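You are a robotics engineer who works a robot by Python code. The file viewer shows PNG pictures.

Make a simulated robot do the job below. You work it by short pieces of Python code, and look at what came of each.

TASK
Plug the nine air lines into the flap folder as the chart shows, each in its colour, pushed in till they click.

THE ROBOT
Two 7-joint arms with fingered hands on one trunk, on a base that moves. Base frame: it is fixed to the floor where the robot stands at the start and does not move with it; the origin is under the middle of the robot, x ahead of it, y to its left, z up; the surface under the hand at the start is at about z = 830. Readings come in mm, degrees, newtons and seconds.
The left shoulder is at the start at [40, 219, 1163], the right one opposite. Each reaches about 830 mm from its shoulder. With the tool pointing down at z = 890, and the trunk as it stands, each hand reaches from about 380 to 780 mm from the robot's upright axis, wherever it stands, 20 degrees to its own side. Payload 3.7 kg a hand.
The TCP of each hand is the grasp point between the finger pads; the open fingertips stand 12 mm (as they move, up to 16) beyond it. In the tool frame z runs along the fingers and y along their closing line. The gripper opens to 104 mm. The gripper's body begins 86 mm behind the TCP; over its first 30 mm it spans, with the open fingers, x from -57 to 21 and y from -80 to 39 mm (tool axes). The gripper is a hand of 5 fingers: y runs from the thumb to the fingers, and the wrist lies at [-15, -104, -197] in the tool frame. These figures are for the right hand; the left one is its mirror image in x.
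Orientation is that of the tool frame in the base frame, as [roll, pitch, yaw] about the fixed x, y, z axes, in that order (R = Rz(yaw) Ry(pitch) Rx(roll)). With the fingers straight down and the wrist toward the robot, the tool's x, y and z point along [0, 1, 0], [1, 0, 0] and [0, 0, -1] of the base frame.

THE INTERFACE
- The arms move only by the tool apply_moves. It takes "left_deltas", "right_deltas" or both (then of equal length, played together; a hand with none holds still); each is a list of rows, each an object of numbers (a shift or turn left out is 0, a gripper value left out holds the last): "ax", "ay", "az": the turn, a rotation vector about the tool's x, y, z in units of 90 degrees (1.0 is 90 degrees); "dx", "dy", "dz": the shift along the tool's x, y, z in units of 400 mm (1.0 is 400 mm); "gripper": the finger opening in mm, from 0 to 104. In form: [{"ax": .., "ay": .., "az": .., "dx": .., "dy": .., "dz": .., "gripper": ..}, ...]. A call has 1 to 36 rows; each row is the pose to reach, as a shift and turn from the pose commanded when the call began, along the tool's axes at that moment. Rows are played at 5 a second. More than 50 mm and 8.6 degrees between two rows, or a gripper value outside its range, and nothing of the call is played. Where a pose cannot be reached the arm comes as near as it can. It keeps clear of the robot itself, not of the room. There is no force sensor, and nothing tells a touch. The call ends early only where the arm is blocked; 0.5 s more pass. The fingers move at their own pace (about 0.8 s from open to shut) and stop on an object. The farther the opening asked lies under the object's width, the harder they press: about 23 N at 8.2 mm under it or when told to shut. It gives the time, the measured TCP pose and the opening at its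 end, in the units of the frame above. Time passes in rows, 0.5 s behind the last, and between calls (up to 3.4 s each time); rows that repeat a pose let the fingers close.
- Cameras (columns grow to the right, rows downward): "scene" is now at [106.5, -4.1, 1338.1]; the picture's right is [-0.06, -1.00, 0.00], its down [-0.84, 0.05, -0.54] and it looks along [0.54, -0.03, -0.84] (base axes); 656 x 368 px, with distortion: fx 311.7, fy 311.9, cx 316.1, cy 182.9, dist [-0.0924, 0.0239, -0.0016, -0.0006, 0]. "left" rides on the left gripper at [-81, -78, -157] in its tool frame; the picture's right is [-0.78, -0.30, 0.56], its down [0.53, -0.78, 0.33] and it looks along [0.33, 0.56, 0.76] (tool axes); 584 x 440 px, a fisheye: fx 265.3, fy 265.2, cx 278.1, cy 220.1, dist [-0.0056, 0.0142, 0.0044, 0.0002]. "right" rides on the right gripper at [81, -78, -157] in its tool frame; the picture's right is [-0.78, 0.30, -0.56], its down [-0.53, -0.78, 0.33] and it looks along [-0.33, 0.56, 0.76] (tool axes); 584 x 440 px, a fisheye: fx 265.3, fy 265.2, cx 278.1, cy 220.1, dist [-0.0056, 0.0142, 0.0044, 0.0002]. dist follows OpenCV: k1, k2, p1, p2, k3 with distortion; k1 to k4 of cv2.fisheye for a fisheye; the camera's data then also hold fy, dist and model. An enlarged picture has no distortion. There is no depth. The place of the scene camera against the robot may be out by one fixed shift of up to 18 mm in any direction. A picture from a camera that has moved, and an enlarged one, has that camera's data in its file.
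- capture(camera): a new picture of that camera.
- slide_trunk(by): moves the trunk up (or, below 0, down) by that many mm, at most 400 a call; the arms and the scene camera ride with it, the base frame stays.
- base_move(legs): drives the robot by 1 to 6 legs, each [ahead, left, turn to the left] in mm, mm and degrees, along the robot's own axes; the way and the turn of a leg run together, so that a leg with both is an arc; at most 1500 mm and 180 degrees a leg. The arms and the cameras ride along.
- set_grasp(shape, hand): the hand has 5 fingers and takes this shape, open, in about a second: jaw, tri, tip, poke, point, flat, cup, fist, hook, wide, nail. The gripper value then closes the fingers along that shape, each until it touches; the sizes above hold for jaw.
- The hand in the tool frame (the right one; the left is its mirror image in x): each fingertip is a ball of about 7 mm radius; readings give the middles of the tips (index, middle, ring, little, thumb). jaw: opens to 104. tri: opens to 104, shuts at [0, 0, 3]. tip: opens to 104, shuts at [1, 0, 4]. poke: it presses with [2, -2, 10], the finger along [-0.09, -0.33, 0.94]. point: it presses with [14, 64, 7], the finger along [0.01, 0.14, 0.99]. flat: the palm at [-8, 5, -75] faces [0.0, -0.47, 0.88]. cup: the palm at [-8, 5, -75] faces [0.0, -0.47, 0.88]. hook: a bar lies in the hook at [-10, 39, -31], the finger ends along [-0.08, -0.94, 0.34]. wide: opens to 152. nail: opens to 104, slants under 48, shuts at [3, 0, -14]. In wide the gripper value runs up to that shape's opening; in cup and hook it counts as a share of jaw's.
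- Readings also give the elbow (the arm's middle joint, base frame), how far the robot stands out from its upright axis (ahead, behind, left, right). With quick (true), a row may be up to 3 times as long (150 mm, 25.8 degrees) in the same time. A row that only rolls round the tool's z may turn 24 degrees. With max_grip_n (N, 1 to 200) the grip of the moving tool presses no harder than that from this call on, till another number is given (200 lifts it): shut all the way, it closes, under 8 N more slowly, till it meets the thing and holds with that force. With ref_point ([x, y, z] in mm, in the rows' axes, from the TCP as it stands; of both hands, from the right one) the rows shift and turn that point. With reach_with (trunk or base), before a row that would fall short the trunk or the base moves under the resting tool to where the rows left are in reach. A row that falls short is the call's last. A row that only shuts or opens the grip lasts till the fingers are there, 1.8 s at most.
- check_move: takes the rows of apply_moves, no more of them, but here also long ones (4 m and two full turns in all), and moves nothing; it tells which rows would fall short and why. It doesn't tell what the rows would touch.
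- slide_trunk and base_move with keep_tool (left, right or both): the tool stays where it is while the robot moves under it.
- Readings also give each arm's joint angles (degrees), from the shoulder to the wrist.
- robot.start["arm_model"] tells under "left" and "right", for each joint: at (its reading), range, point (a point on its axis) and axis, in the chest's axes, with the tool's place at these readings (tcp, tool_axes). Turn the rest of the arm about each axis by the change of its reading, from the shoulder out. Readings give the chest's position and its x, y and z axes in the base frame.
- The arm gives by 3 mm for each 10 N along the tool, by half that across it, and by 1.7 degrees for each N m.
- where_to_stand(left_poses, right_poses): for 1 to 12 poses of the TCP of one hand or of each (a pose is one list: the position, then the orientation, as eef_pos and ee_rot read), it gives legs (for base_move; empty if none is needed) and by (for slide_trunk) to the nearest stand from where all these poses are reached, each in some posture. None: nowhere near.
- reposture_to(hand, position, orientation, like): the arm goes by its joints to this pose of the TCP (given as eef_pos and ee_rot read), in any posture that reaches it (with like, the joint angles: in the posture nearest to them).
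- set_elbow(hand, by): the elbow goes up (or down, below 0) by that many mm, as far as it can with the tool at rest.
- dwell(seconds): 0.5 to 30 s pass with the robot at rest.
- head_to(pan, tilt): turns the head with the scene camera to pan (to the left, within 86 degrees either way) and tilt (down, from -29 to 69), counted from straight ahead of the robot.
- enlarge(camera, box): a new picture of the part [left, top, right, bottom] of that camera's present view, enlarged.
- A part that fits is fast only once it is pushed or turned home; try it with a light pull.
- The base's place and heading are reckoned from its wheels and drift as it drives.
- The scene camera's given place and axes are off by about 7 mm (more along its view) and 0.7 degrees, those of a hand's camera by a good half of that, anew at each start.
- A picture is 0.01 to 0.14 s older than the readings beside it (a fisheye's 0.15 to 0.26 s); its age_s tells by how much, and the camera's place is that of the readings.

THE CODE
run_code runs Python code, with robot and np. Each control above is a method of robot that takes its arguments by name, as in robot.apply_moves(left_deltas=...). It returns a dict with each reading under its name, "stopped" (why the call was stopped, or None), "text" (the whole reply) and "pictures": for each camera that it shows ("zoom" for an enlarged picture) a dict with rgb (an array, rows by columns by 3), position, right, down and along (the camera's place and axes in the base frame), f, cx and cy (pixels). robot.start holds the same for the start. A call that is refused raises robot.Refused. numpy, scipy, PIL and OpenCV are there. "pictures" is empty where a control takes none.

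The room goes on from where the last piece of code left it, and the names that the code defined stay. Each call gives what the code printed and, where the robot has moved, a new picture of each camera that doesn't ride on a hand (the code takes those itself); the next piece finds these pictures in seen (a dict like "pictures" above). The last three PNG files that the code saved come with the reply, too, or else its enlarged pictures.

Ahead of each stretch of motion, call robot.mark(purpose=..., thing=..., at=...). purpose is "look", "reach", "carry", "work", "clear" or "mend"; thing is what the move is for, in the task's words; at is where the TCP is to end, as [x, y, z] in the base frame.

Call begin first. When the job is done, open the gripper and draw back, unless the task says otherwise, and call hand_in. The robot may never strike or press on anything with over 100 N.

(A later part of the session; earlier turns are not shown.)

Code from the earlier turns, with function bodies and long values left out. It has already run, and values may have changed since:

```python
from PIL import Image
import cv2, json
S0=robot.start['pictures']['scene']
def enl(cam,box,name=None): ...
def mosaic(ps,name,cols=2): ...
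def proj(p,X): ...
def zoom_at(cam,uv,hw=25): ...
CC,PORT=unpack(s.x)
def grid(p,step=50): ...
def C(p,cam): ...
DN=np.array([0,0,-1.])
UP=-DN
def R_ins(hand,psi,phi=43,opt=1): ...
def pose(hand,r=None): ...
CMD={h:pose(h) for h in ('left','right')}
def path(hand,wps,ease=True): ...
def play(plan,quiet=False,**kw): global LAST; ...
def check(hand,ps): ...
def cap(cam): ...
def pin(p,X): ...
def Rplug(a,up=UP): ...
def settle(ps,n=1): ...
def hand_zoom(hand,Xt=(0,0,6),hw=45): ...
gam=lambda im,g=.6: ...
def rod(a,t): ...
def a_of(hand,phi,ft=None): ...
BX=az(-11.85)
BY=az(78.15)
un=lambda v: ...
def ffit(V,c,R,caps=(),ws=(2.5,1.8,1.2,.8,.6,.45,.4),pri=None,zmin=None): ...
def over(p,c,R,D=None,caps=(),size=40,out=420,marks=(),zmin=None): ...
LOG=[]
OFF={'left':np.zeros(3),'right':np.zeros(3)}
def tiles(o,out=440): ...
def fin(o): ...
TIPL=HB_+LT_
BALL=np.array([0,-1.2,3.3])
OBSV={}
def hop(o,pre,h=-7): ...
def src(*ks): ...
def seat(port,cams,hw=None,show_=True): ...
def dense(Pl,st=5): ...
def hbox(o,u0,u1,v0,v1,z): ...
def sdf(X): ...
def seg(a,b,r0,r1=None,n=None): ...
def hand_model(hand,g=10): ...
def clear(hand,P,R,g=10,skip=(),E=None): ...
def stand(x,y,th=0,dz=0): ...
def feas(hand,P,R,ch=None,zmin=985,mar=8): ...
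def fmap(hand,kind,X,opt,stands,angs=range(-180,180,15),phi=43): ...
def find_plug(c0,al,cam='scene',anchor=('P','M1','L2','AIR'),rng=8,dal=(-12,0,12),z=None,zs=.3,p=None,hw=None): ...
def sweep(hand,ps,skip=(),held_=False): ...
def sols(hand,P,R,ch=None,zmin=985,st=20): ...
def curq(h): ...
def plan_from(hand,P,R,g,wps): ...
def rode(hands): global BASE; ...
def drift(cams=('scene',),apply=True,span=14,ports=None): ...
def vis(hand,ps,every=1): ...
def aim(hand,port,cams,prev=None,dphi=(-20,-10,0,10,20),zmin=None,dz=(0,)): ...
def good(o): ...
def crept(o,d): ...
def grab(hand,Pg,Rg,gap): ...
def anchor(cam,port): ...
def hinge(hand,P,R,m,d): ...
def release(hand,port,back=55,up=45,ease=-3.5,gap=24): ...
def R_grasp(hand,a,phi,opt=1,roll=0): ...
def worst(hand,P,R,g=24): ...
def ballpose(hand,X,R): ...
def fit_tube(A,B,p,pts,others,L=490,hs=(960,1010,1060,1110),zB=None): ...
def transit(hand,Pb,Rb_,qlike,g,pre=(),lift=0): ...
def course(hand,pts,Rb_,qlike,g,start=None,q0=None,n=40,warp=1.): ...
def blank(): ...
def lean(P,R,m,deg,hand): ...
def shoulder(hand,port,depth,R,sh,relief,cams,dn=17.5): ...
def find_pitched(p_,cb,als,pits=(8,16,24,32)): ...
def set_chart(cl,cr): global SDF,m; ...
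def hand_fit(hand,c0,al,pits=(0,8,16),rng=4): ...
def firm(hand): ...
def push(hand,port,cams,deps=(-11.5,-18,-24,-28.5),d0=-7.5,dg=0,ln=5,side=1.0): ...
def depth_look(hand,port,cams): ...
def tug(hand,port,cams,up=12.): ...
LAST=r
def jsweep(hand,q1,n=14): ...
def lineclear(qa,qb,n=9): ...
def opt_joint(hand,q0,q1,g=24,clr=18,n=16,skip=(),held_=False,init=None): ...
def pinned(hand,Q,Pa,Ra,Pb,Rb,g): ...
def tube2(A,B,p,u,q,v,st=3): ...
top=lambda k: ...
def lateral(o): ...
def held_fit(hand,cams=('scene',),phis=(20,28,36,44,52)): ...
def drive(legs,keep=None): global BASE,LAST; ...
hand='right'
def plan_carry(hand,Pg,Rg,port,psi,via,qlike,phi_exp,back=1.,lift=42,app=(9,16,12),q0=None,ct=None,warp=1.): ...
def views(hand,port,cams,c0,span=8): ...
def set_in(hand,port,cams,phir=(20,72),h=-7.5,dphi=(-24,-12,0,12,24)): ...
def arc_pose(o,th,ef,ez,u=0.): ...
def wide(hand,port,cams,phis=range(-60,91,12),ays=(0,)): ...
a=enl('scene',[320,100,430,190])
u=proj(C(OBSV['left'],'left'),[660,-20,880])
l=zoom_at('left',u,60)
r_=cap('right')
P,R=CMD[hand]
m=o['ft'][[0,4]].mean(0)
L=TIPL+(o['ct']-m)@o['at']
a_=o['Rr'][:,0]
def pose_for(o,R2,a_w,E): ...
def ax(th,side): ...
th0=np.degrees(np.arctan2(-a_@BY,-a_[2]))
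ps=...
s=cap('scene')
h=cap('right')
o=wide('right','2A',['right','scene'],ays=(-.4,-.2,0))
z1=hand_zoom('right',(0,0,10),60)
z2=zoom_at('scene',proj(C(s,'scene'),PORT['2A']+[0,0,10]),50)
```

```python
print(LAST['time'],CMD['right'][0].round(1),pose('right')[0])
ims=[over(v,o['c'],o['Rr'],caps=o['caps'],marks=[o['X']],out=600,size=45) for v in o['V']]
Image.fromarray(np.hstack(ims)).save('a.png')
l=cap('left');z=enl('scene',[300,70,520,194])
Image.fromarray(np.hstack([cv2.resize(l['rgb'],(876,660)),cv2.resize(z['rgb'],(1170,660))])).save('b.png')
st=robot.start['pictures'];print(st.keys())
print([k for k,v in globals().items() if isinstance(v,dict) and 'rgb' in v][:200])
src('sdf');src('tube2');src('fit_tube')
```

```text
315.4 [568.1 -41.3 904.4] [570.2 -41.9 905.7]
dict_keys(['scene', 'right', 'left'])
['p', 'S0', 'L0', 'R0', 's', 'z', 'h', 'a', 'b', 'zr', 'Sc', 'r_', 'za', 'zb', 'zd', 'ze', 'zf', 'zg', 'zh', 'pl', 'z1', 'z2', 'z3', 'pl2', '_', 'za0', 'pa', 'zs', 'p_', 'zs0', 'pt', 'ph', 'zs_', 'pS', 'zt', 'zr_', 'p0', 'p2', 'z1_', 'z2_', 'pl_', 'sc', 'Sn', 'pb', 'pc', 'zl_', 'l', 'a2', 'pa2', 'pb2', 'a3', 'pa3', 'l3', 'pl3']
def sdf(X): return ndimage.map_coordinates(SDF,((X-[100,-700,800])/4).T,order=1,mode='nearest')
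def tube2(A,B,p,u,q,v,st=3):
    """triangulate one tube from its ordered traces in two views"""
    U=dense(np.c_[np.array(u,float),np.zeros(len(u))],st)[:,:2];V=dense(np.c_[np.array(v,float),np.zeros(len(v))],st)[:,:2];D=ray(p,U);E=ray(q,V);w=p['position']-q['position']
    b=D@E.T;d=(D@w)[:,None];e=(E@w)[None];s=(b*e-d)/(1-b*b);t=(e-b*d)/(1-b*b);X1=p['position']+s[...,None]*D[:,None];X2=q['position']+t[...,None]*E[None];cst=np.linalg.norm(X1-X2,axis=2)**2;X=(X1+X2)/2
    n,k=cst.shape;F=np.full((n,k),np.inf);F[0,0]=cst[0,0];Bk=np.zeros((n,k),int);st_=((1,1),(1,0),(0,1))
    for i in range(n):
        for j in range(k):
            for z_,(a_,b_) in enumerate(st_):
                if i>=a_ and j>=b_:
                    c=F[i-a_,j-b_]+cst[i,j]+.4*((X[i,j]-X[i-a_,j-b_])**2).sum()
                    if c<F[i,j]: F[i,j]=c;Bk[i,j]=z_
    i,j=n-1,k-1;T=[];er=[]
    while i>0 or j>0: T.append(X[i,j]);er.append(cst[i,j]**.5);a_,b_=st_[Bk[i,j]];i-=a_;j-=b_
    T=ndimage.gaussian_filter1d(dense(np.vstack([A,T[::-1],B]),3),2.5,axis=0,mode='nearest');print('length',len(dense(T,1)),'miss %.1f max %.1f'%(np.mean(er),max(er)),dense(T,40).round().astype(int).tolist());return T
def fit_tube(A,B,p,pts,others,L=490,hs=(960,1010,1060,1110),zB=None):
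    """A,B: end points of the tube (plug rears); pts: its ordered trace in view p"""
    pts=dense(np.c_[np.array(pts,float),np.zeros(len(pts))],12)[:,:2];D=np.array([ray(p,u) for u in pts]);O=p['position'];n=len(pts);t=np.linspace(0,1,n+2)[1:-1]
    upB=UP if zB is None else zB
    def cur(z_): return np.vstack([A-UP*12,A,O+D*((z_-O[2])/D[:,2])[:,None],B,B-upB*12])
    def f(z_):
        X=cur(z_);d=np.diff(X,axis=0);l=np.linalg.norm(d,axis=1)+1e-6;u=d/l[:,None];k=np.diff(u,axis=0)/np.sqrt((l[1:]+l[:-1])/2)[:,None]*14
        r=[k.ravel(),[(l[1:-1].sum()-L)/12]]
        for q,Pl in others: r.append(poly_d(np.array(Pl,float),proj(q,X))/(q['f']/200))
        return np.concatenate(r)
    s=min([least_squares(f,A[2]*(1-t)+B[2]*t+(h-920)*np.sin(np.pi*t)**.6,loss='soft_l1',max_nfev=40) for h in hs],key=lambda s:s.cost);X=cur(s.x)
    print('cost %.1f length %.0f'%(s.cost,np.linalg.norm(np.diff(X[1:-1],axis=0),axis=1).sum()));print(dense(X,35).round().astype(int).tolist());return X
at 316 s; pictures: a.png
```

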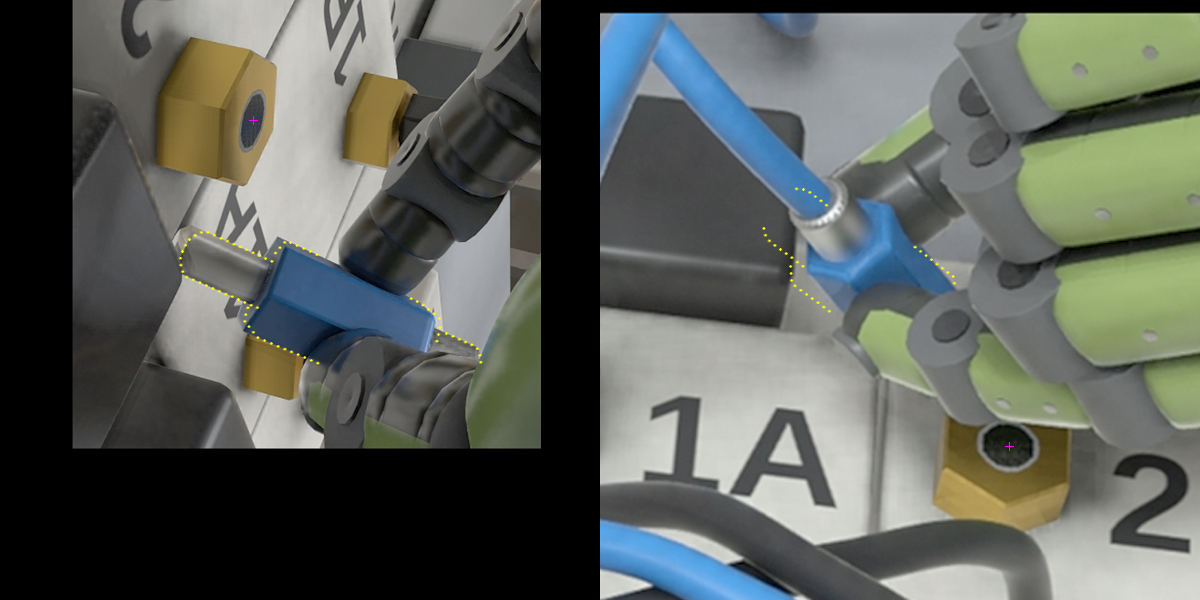

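```python
print(S0.keys())
Image.fromarray(robot.start['pictures']['scene']['rgb']).resize((1312,736),Image.LANCZOS).save('d.png')
l=cap('left');z=enl('scene',[300,70,520,194])
Image.fromarray(np.hstack([cv2.resize(l['rgb'],(876,660)),cv2.resize(z['rgb'],(1170,660))])).save('e.png')
P,R=CMD['right'];m=o['ft'][[0,4]].mean(0);M=o['P']+R@m
res=[]
pri=lambda c_,R_:np.r_[np.cross(c_-M,R_[:,0])/4,((c_-M)@R_[:,0]-2)/8]
for f in(0,10,20,30):
  for y in(-.5,-.3,-.1):
    a=R@un(a_of('right',f)+[0,y,0])
    for dd in (0,-5):
        res.append(ffit(o['V'],M+a*3+R[:,2]*dd,Rplug(a,R[:,1]),o['caps'],ws=(3,2,1.3,.8),pri=pri))
res.sort(key=lambda x:-x[2])
res=sorted([ffit(o['V'],c,Rr@rod(np.array([1.,0,0]),np.radians(ro)),o['caps'],ws=(1,.7,.5,.4,.4),pri=pri) for c,Rr,_,_ in res[:5] for ro in(0,20,40)],key=lambda x:-x[2])
for c,Rr,s_,cost in res[:6]:
    o.update(c=c,Rr=Rr);fin(o);print(o['tip'].round(1),'uv',(o['tip']@BX).round(1),(o['tip']@BY).round(1),Rr[:,0].round(2),'phi %.1f'%o['phi'],o['ct'].round(1),o['at'].round(2),cost,round(s_,1))
c,Rr,s_,cost=res[0];o.update(c=c,Rr=Rr);fin(o)
ims=[over(v,o['c'],o['Rr'],caps=o['caps'],marks=[o['X']],out=600,size=45) for v in o['V']]
Image.fromarray(np.hstack(ims)).save('f.png')
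```

```text
dict_keys(['position', 'right', 'down', 'along', 'f', 'cx', 'cy', 'fy', 'dist', 'model', 'age_s', 'rgb'])
[19.5  5.3 -4.6] uv 18.0 9.2 [-0.03 -0.54 -0.84] phi 7.7 [ 2.1 -5.6  2.7] [ 0.99 -0.06  0.13] [(111, 161), (19, 33)] 129.2
[19.5  5.3 -4.6] uv 18.0 9.2 [-0.03 -0.54 -0.84] phi 7.7 [ 2.1 -5.6  2.7] [ 0.99 -0.06  0.13] [(109, 160), (20, 33)] 128.5
[19.5  5.3 -4.7] uv 18.0 9.2 [-0.03 -0.54 -0.84] phi 7.7 [ 2.1 -5.6  2.7] [ 0.99 -0.06  0.13] [(108, 160), (20, 33)] 126.8
[19.6  5.  -4.5] uv 18.1 8.9 [-0.04 -0.55 -0.83] phi 6.8 [ 2.1 -5.8  2.8] [ 0.99 -0.06  0.12] [(102, 177), (20, 32)] 121.2
[19.6  5.  -4.5] uv 18.1 8.9 [-0.04 -0.55 -0.84] phi 6.8 [ 2.1 -5.8  2.8] [ 0.99 -0.06  0.12] [(101, 177), (21, 32)] 121.0
[19.6  5.  -4.5] uv 18.2 8.9 [-0.03 -0.55 -0.84] phi 7.1 [ 2.1 -5.7  2.6] [ 0.99 -0.07  0.12] [(77, 164), (22, 32)] 98.6
at 316 s; pictures: d.png, f.png
```

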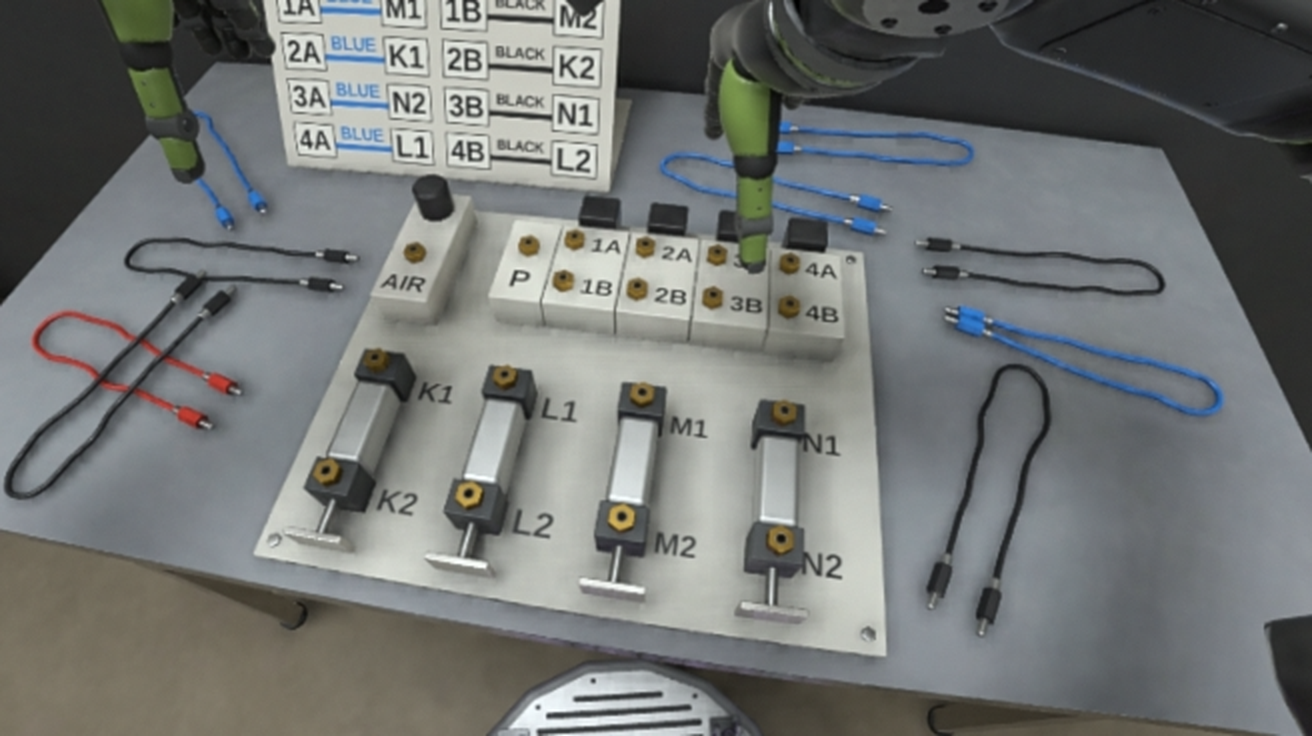

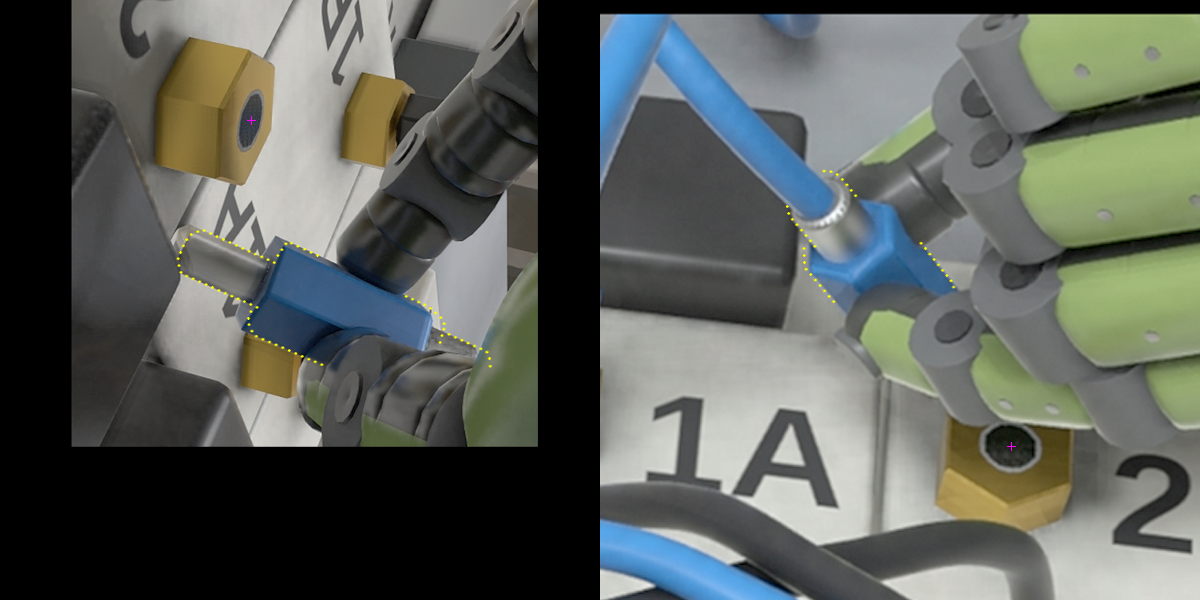

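```python
l=cap('left');z=enl('scene',[300,70,520,194])
Image.fromarray(cv2.resize(l['rgb'],(1168,880))).save('a.png');Image.fromarray(cv2.resize(z['rgb'],(1170,660))).save('b.png')
print([ (round(x['t'],1),x['tip'].round(1),round(x['phi'],1),x['at'].round(2),x['ft'][[0,4]].ravel()) for x in LOG[-6:]])
for u in range(10,60,4): print(u,[round(float(sdf((PORT['2A']+BX*u+BY*v+[0,0,0])[None])[0]),1) for v in(-20,-10,0,10,20,30)])
```

```text
[(258.2, array([-1.9, -5.1,  4.3]), np.float64(67.3), array([-0.39,  0.05,  0.92]), array([ -1.9,  10.1,   4.5,  -1.4, -12.7,   3.2])), (260.0, array([-0.5, -0.9, -3.8]), np.float64(69.3), array([-0.35,  0.07,  0.93]), array([ -4.9,  10.4,   4.2,   1.4, -13.1,   3. ])), (277.5, array([-4.5,  3.1, 11. ]), np.float64(22.3), array([-0.92, -0.02,  0.38]), array([ -0.9,  11.3,   4.1,  -0.9, -11.5,   1.5])), (279.0, array([ 0.7, -0.4,  3.5]), np.float64(23.8), array([-0.92, -0.01,  0.4 ]), array([ -0.9,  11.3,   4.1,  -0.9, -11.5,   1.5])), (280.3, array([-0. , -0.8, -3.8]), np.float64(23.6), array([-0.92, -0.03,  0.4 ]), array([ -0.9,  11.3,   4.1,   1. , -11.2,   2. ])), (298.6, array([-1.4,  2.1, 11.5]), np.float64(45.6), array([0.7 , 0.01, 0.71]), array([  0.6,  10.8,   4. ,   0. , -13.2,   3.2]))]
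10 [10.6, 5.4, -0.6, 0.8, 8.5, 10.6]
14 [10.1, 6.4, 2.8, 3.9, 9.7, 10.6]
18 [6.5, 4.4, 4.4, 4.3, 7.8, 10.6]
22 [2.6, 0.5, 2.2, 0.4, 6.2, 10.6]
26 [-1.4, -2.0, -1.5, -2.0, 5.3, 10.8]
30 [-1.4, -2.0, -2.0, -2.0, 4.5, 11.7]
34 [-1.7, -2.0, -2.0, -2.0, 4.9, 13.3]
38 [-2.0, -2.0, -2.0, -2.0, 6.3, 14.6]
42 [-2.0, -2.0, -2.0, -2.0, 6.1, 14.7]
46 [-2.0, -2.0, -2.0, -2.0, 5.2, 14.1]
50 [-1.3, -2.0, -2.0, -2.0, 4.4, 14.1]
54 [-1.5, -2.0, -2.0, -2.0, 4.6, 14.3]
58 [-2.0, -2.0, -2.0, -2.0, 6.0, 15.1]
at 316 s; pictures: a.png, b.png
```

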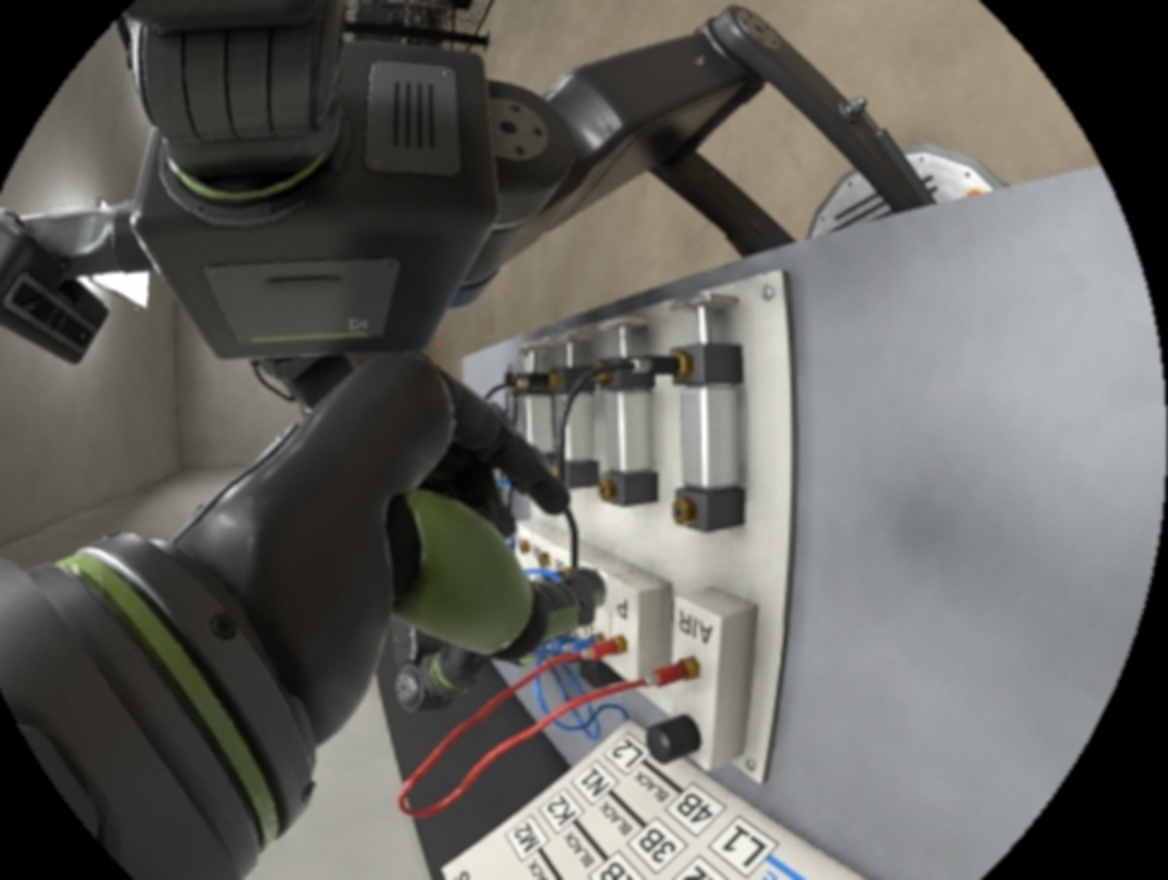

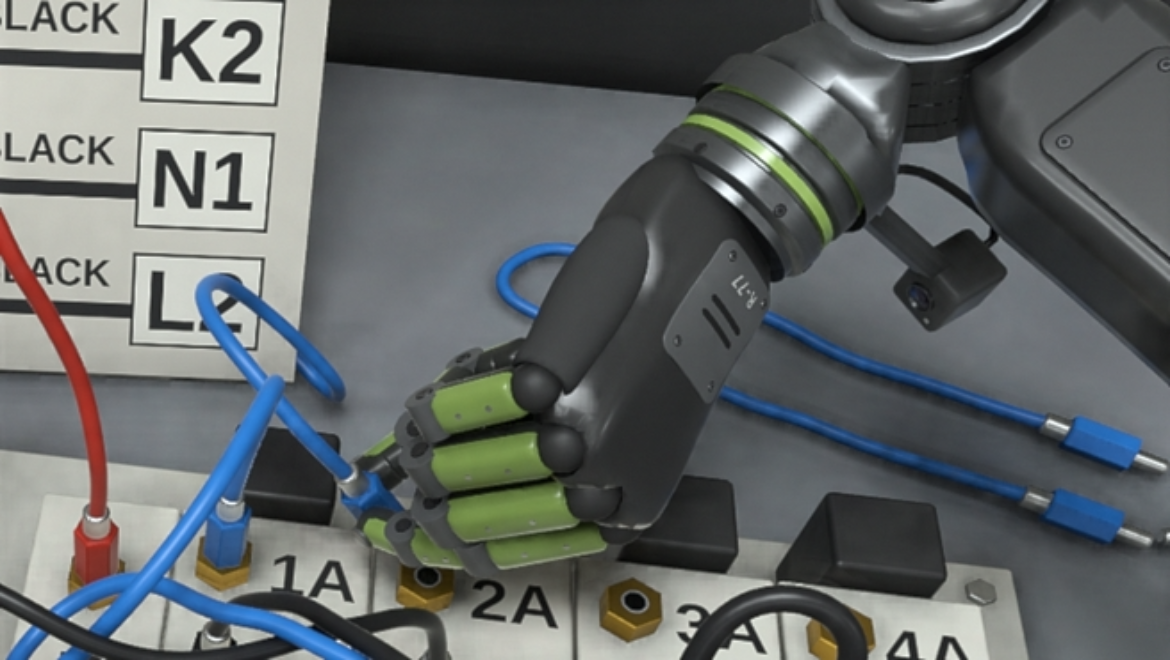

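```python
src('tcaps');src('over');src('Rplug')
print(LAST['right_fingertips'],LAST['right_gripper'] if 'right_gripper' in LAST else [k for k in LAST if 'right' in k])
def circ(v,X,r,im,col):
    uv=pin(v,X[None])[0];d=(X-v['position'])@v['along'];cv2.circle(im,(int(uv[0]),int(uv[1])),int(v['f']*r/d),col,1)
zz=[hand_zoom('right',(0,0,3),30),zoom_at('scene',proj(C(s,'scene'),o['c']),24)]
ims=[]
for v in o['V']:
    im=np.ascontiguousarray(gam(v['rgb'],.7)) if True else v['rgb'].copy()
    for i,col in((0,(255,0,0)),(4,(0,255,0)),(1,(255,255,0))): circ(v,o['P']+o['R']@o['ft'][i],7,im,col)
    uv=pin(v,o['c'][None])[0];w=int(v['f']*32/((o['c']-v['position'])@v['along']));M_=np.array([[450/w,0,450-uv[0]*450/w],[0,450/w,450-uv[1]*450/w]])
    ims.append(cv2.warpAffine(im,M_,(900,900),flags=cv2.INTER_CUBIC))
Image.fromarray(np.hstack(ims)).save('a.png')
```

```text
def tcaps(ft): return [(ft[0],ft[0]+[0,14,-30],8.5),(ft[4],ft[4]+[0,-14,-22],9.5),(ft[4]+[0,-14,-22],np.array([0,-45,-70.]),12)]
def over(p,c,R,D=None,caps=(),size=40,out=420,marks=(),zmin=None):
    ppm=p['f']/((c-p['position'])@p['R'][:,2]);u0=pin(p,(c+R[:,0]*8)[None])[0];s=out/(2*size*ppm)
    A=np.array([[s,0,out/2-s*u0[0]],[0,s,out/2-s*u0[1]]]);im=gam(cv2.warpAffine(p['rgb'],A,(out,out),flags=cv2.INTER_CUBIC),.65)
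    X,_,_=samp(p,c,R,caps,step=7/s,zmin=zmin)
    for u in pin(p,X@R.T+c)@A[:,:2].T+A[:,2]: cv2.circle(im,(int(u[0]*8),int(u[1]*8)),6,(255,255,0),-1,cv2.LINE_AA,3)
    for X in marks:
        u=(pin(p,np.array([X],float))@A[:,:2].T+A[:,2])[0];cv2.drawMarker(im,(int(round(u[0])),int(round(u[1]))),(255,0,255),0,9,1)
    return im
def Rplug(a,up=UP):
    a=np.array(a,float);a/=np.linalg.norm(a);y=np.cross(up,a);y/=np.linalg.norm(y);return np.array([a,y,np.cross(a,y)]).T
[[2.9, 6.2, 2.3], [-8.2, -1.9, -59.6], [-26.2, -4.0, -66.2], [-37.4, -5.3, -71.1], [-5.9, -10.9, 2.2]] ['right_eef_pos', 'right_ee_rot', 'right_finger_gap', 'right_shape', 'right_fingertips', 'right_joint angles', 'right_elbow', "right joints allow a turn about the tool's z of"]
at 316 s; pictures: a.png
```

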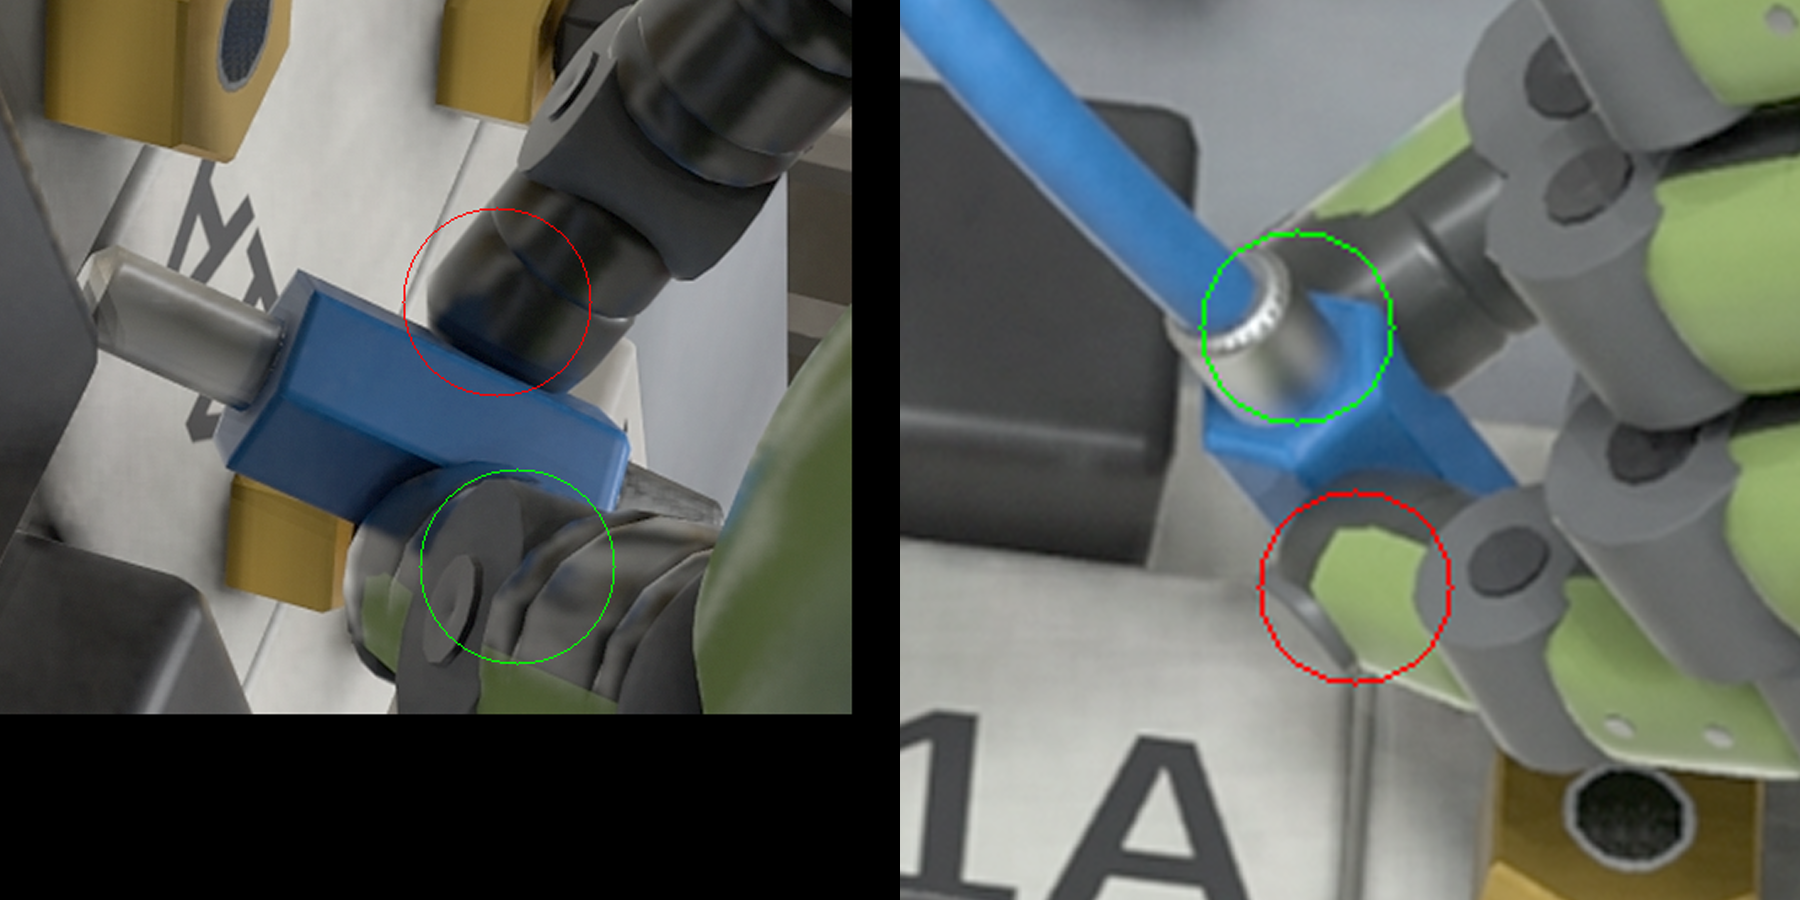

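```python
r=robot.capture(camera='right');print(r['text'][:2500])
```

```text
taken
at 316 s; pictures: none, as the robot has not moved
```

```python
print(r.keys());r=robot.check_move(right_deltas=[{'dx':0}]);print(r.keys(),r['text'][:800]);print(LAST['text'][:1800])
```

```text
dict_keys(['stopped', 'text', 'taken', 'pictures'])
dict_keys(['stopped', 'text', 'every row is in reach', 'right fingertips at the last pose, as now bent (base frame)', 'pictures']) every row is in reach
right fingertips at the last pose, as now bent (base frame): [[563.0, -39.0, 902.0], [565.0, -81.0, 950.0], [568.0, -76.0, 967.0], [570.0, -72.0, 980.0], [583.0, -42.0, 905.0]]
time: 315.4
left_eef_pos: [429.9, 333.9, 1038.3]
left_ee_rot: [-179.9, -37.8, -60.0]
left_finger_gap: 25.3
left_shape: tip
left_fingertips: [[0.0, 18.9, 3.6], [8.7, -4.6, -47.5], [24.7, -7.1, -55.2], [35.7, -7.9, -61.9], [-0.2, -19.8, 2.9]]
left_joint angles: [88.5, 86.7, -82.0, 122.2, -37.6, 82.1, 51.7]
left_elbow: [215.6, 637.0, 1175.8]
right_eef_pos: [570.2, -41.9, 905.7]
right_ee_rot: [-179.9, 50.1, -100.3]
right_finger_gap: 8.6
right_shape: tip
right_fingertips: [[2.9, 6.2, 2.3], [-8.2, -1.9, -59.6], [-26.2, -4.0, -66.2], [-37.4, -5.3, -71.1], [-5.9, -10.9, 2.2]]
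right_joint angles: [52.3, 41.6, -52.4, 79.3, 120.7, -98.0, -153.3]
right_elbow: [377.5, -318.7, 1032.4]
right joints allow a turn about the tool's z of: [160.0, -30.0]
trunk travel left (down, up): [-412.0, 59.0]
robot x, y, heading: [134.6, 99.8, -0.2]
stands out: [571.0, 336.0, 601.0, 495.0]
chest position: [137.4, 100.0, 1173.5]
chest axes: [[1.0, -0.0033, -0.0014], [0.0033, 1.0, -0.0005], [0.0014, 0.0004, 1.0]]
head pan, tilt: [-3.2, 57.3]
at 316 s; pictures: scene
```

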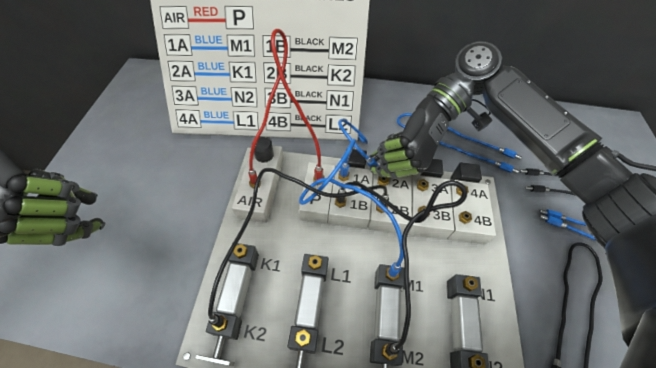

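```python
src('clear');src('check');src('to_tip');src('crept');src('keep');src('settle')
o['ft']=np.array(LAST['right_fingertips']);o['ft'][0]=[1.8,7.6,3.6];o['ft'][4]=[-.8,-12.6,2.1]
for psi in(70,75,80):
  for pit in(16,20,24,28,32):
    R2=R_ins('right',psi,pit);Pn=PORT['2A']+[0,0,TIPL-14-2]-R2@BALL
    t=check('right',path('right',[(Pn+[0,0,14],R2,0)]))
    print(psi,pit,clear('right',Pn,R2),t[:60].replace('\n',' '))
```

```text
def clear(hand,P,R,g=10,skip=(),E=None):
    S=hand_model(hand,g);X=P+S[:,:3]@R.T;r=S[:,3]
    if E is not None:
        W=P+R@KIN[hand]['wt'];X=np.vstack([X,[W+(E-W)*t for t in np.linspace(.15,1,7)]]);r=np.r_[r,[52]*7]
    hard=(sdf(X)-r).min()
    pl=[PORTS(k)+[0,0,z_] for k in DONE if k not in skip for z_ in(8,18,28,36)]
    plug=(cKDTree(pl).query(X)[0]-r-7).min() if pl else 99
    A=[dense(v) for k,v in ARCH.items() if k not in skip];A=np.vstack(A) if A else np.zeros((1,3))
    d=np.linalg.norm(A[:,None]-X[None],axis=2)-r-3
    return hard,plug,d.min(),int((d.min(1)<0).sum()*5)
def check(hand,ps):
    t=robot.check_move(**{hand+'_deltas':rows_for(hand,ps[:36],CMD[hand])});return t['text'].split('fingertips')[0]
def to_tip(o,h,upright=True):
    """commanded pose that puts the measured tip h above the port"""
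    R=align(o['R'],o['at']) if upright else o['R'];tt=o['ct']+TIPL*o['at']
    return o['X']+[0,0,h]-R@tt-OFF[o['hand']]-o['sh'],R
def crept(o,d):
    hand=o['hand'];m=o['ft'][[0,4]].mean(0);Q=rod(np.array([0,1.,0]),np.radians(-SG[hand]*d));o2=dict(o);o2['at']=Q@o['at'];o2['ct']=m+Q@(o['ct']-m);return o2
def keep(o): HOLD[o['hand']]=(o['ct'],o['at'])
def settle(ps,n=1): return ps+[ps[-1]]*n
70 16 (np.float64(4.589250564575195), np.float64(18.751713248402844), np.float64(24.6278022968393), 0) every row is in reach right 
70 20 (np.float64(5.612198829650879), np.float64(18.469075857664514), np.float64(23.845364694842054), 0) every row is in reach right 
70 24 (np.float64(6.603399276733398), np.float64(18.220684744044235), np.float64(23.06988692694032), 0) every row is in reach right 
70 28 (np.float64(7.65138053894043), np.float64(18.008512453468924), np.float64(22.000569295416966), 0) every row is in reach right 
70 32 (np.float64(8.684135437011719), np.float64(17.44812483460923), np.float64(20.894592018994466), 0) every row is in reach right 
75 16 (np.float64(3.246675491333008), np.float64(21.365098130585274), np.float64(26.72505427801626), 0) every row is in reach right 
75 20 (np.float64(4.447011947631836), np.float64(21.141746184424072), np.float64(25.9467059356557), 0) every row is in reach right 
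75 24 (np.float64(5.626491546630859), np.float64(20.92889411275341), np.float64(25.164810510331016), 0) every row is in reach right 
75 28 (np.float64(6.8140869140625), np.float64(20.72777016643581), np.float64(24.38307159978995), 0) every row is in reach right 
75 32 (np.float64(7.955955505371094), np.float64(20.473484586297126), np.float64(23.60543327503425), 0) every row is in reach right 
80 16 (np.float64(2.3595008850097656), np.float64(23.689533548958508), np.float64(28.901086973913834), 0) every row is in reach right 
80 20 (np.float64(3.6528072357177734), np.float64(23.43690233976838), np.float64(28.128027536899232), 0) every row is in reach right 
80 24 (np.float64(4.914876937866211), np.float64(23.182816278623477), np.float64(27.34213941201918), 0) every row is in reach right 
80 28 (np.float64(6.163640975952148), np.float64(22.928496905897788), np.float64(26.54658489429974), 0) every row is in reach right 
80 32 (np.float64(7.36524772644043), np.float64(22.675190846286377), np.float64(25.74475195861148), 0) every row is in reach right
at 316 s; pictures: scene
```

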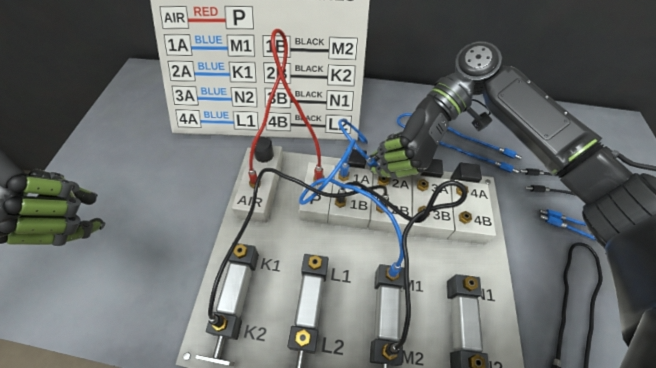

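```python
def wide2(hand,port,cams,phis,ays=(-.12,.05),zmin=None):
    P,R=CMD[hand];o=views(hand,port,cams,P+OFF[hand]+R@BALL);m=o['ft'][[0,4]].mean(0);M=o['P']+R@m;pri=lambda c_,R_:np.r_[np.cross(c_-M,R_[:,0])/3.5,((c_-M)@R_[:,0]-2)/7];o['zmin']=zmin
    A_=[R@un(a_of(hand,f)+[0,y,0]) for f in phis for y in ays]
    res=sorted([ffit(o['V'],M+a*i+R[:,1]*j,Rplug(a,R[:,1]),o['caps'],ws=(3,2,1.3,.8),pri=pri,zmin=zmin) for a in A_ for i,j in((0,0),(4,0),(2,-3))],key=lambda x:-x[2])
    c,Rr,s_,cost=max([ffit(o['V'],c,Rr@rod(np.array([1.,0,0]),np.radians(ro)),o['caps'],ws=(1,.7,.5,.4,.4),pri=pri,zmin=zmin) for c,Rr,_,_ in res[:4] for ro in(0,20,40)],key=lambda x:x[2])
    o.update(c=c,Rr=Rr,cost=cost,c1=c,R1=Rr);fin(o);print('t',o['t'],'tip',o['tip'].round(1),'uv',(o['tip']@BX).round(1),(o['tip']@BY).round(1),'tilt %.1f phi %.1f'%(np.degrees(np.arccos(-Rr[2,0])),o['phi']),'axis',Rr[:,0].round(2),'ct',o['ct'].round(1),cost,np.round(o['q'],2),o['sh'].round(1),o['ft'][[0,4]].ravel());return o
def pics(os,name='a.png',size=40):
    rows=[np.hstack([over(v,x['c'],x['Rr'],caps=x['caps'],marks=[x['X']],out=440,size=size,zmin=x['zmin']) for v in x['V']]) for x in os]
    w=max(r.shape[1] for r in rows);Image.fromarray(np.vstack([np.pad(r,((0,0),(0,w-r.shape[1]),(0,0))) for r in rows])).save(name)
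H='right';P,R=CMD[H];tt=o['ct']+TIPL*o['at']
at_tip=lambda o,R2,E:(o['X']+E-R2@(o['ct']+TIPL*o['at'])-OFF[o['hand']]-o['sh'],R2,0)
Rs=[R_ins(H,79,37),R_ins(H,77.5,31),R_ins(H,76,24),R_ins(H,75,18)]
Es=[BX*16+BY*9+[0,0,2],BX*10+BY*7+[0,0,5],BX*3+BY*4+[0,0,4.5],BY*2+[0,0,4]]
ps=[at_tip(o,a,b) for a,b in zip(Rs,Es)]
print(check(H,ps),[np.round(clear(H,p[0]+OFF[H],p[1])[:3],1) for p in ps],(Rs[-1]@o['at']).round(2))
robot.mark(purpose='mend',thing='blue air line plug for port 2A',at=list(ps[-1][0]))
t0=LAST['time'];play({H:ps})
o1=wide2(H,'2A',[H,'scene'],range(-32,21,10));out=[o1]
tilt=np.degrees(np.arccos(-o1['Rr'][2,0]))
if good(o1) and tilt<40 and np.linalg.norm(o1['tip'][:2])<14:
    d=np.clip((o1['phi']-o['phi'])/.9*1.1,-8,0)*.8;o3=crept(o1,d);R=CMD[H][1];a=R@o3['at'];print('creep',d)
    e=np.linalg.norm(o1['tip'][:2]);h0=1.2+3*np.linalg.norm(a[:2])
    ps=[at_tip(o3,R,np.array([0,0,h0]))]*(2 if e>2 else 1)+[at_tip(o3,R,np.array([0,0,z_])) for z_ in(-1.5,-4.5)]
    robot.mark(purpose='carry',thing='blue air line plug into port 2A',at=list(ps[-1][0]))
    play({H:ps});o2=wide2(H,'2A',[H,'scene'],o1['phi']+np.array([-16,-8,0,8]),zmin=PORT['2A'][2]);out.append(o2)
pics(out)
```

```text
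every row is in reach
right  [array([24.2, 19.5, 20.6]), array([24.5, 17.4, 17.4]), array([ 3.7, 13.4, 13.7]), array([-4.8, 12.6, 13.3])] [ 0.01 -0.19 -0.98]
right t 317.7 pos [550.4 -54.8 918. ] err [ 2.84 -0.17  1.76] rot err 0.36 gap 10.0 q [  38.   48.  -43.   83.  134.  -92. -170.] elbow [321.2, -344.8, 1010.1] chest z 1173.3
t 317.7 tip [-5.9  1.2  1.7] uv -6.0 -0.1 tilt 18.6 phi 2.3 axis [-0.24 -0.21 -0.95] ct [ 5.5 -5.1  2.9] [(68, 150), (27, 49)] [0.19 0.3 ] [0. 0. 0.] [  0.4   8.5   2.7   2.8 -11.9   3.4]
at 318 s; pictures: scene, a.png
```

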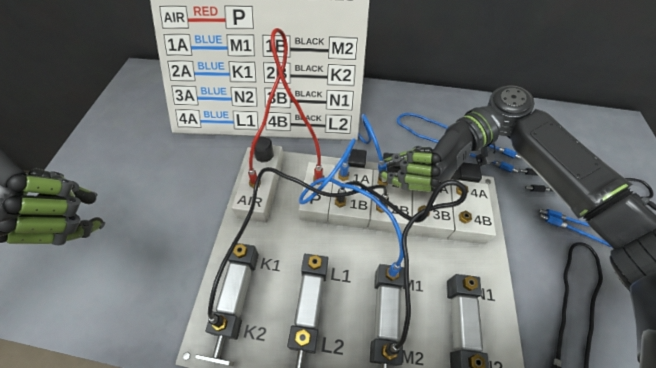

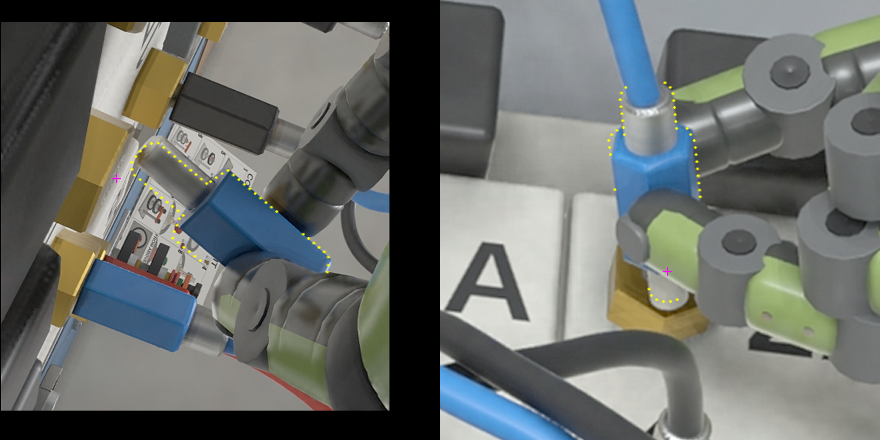

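```python
P,R=CMD[H];S=hand_model(H,10);X=P+OFF[H]+S[:,:3]@R.T;d=sdf(X)-S[:,3]
for i in np.argsort(d)[:5]: print(S[i].round(),X[i].round(),d[i].round(1),((X[i]-PORT['4A'])@BX).round(),((X[i]-PORT['4A'])@BY).round())
print(robot.check_move(right_deltas=[{'dx':0}])['text'])
o1=wide2(H,'2A',[H,'scene'],range(-22,11,8),ays=(0,.2,.35))
h=cap(H);z=enl('scene',[330,90,520,197])
Image.fromarray(np.hstack([cv2.resize(gam(h['rgb'],.7),(876,660)),cv2.resize(z['rgb'],(1100,620))[:660].copy() if False else cv2.resize(z['rgb'],(1100,660))])).save('b.png')
ims=[over(v,o1['c'],o1['Rr'],caps=o1['caps'],marks=[o1['X']],out=800,size=36) for v in o1['V']];Image.fromarray(np.hstack(ims)).save('a.png')
```

```text
[  84.  -84. -168.   24.] [ 582. -253.  890.] -4.8 68.0 -40.0
[  70.  -90. -175.   12.] [ 588. -257.  905.] 17.2 74.0 -43.0
[  0. -22. -18.  10.] [566. -74. 923.] 24.9 16.0 131.0
[  58.  -92. -179.   12.] [ 590. -257.  918.] 26.8 77.0 -43.0
[  0. -28. -30.  10.] [569. -86. 927.] 28.0 21.0 120.0
every row is in reach
right fingertips at the last pose, as now bent (base frame): [[542.0, -50.0, 916.0], [537.0, -107.0, 943.0], [539.0, -109.0, 962.0], [540.0, -110.0, 975.0], [562.0, -56.0, 915.0]]
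t 317.7 tip [-7.2 -3.4  5.8] uv -6.4 -4.8 tilt 28.4 phi -9.1 axis [-0.26 -0.4  -0.88] ct [ 3.3 -4.4  2.3] [(107, 150), (18, 41)] [0.2 0.3] [0. 0. 0.] [  0.4   8.5   2.7   2.8 -11.9   3.4]
at 323 s; pictures: scene, b.png, a.png
```

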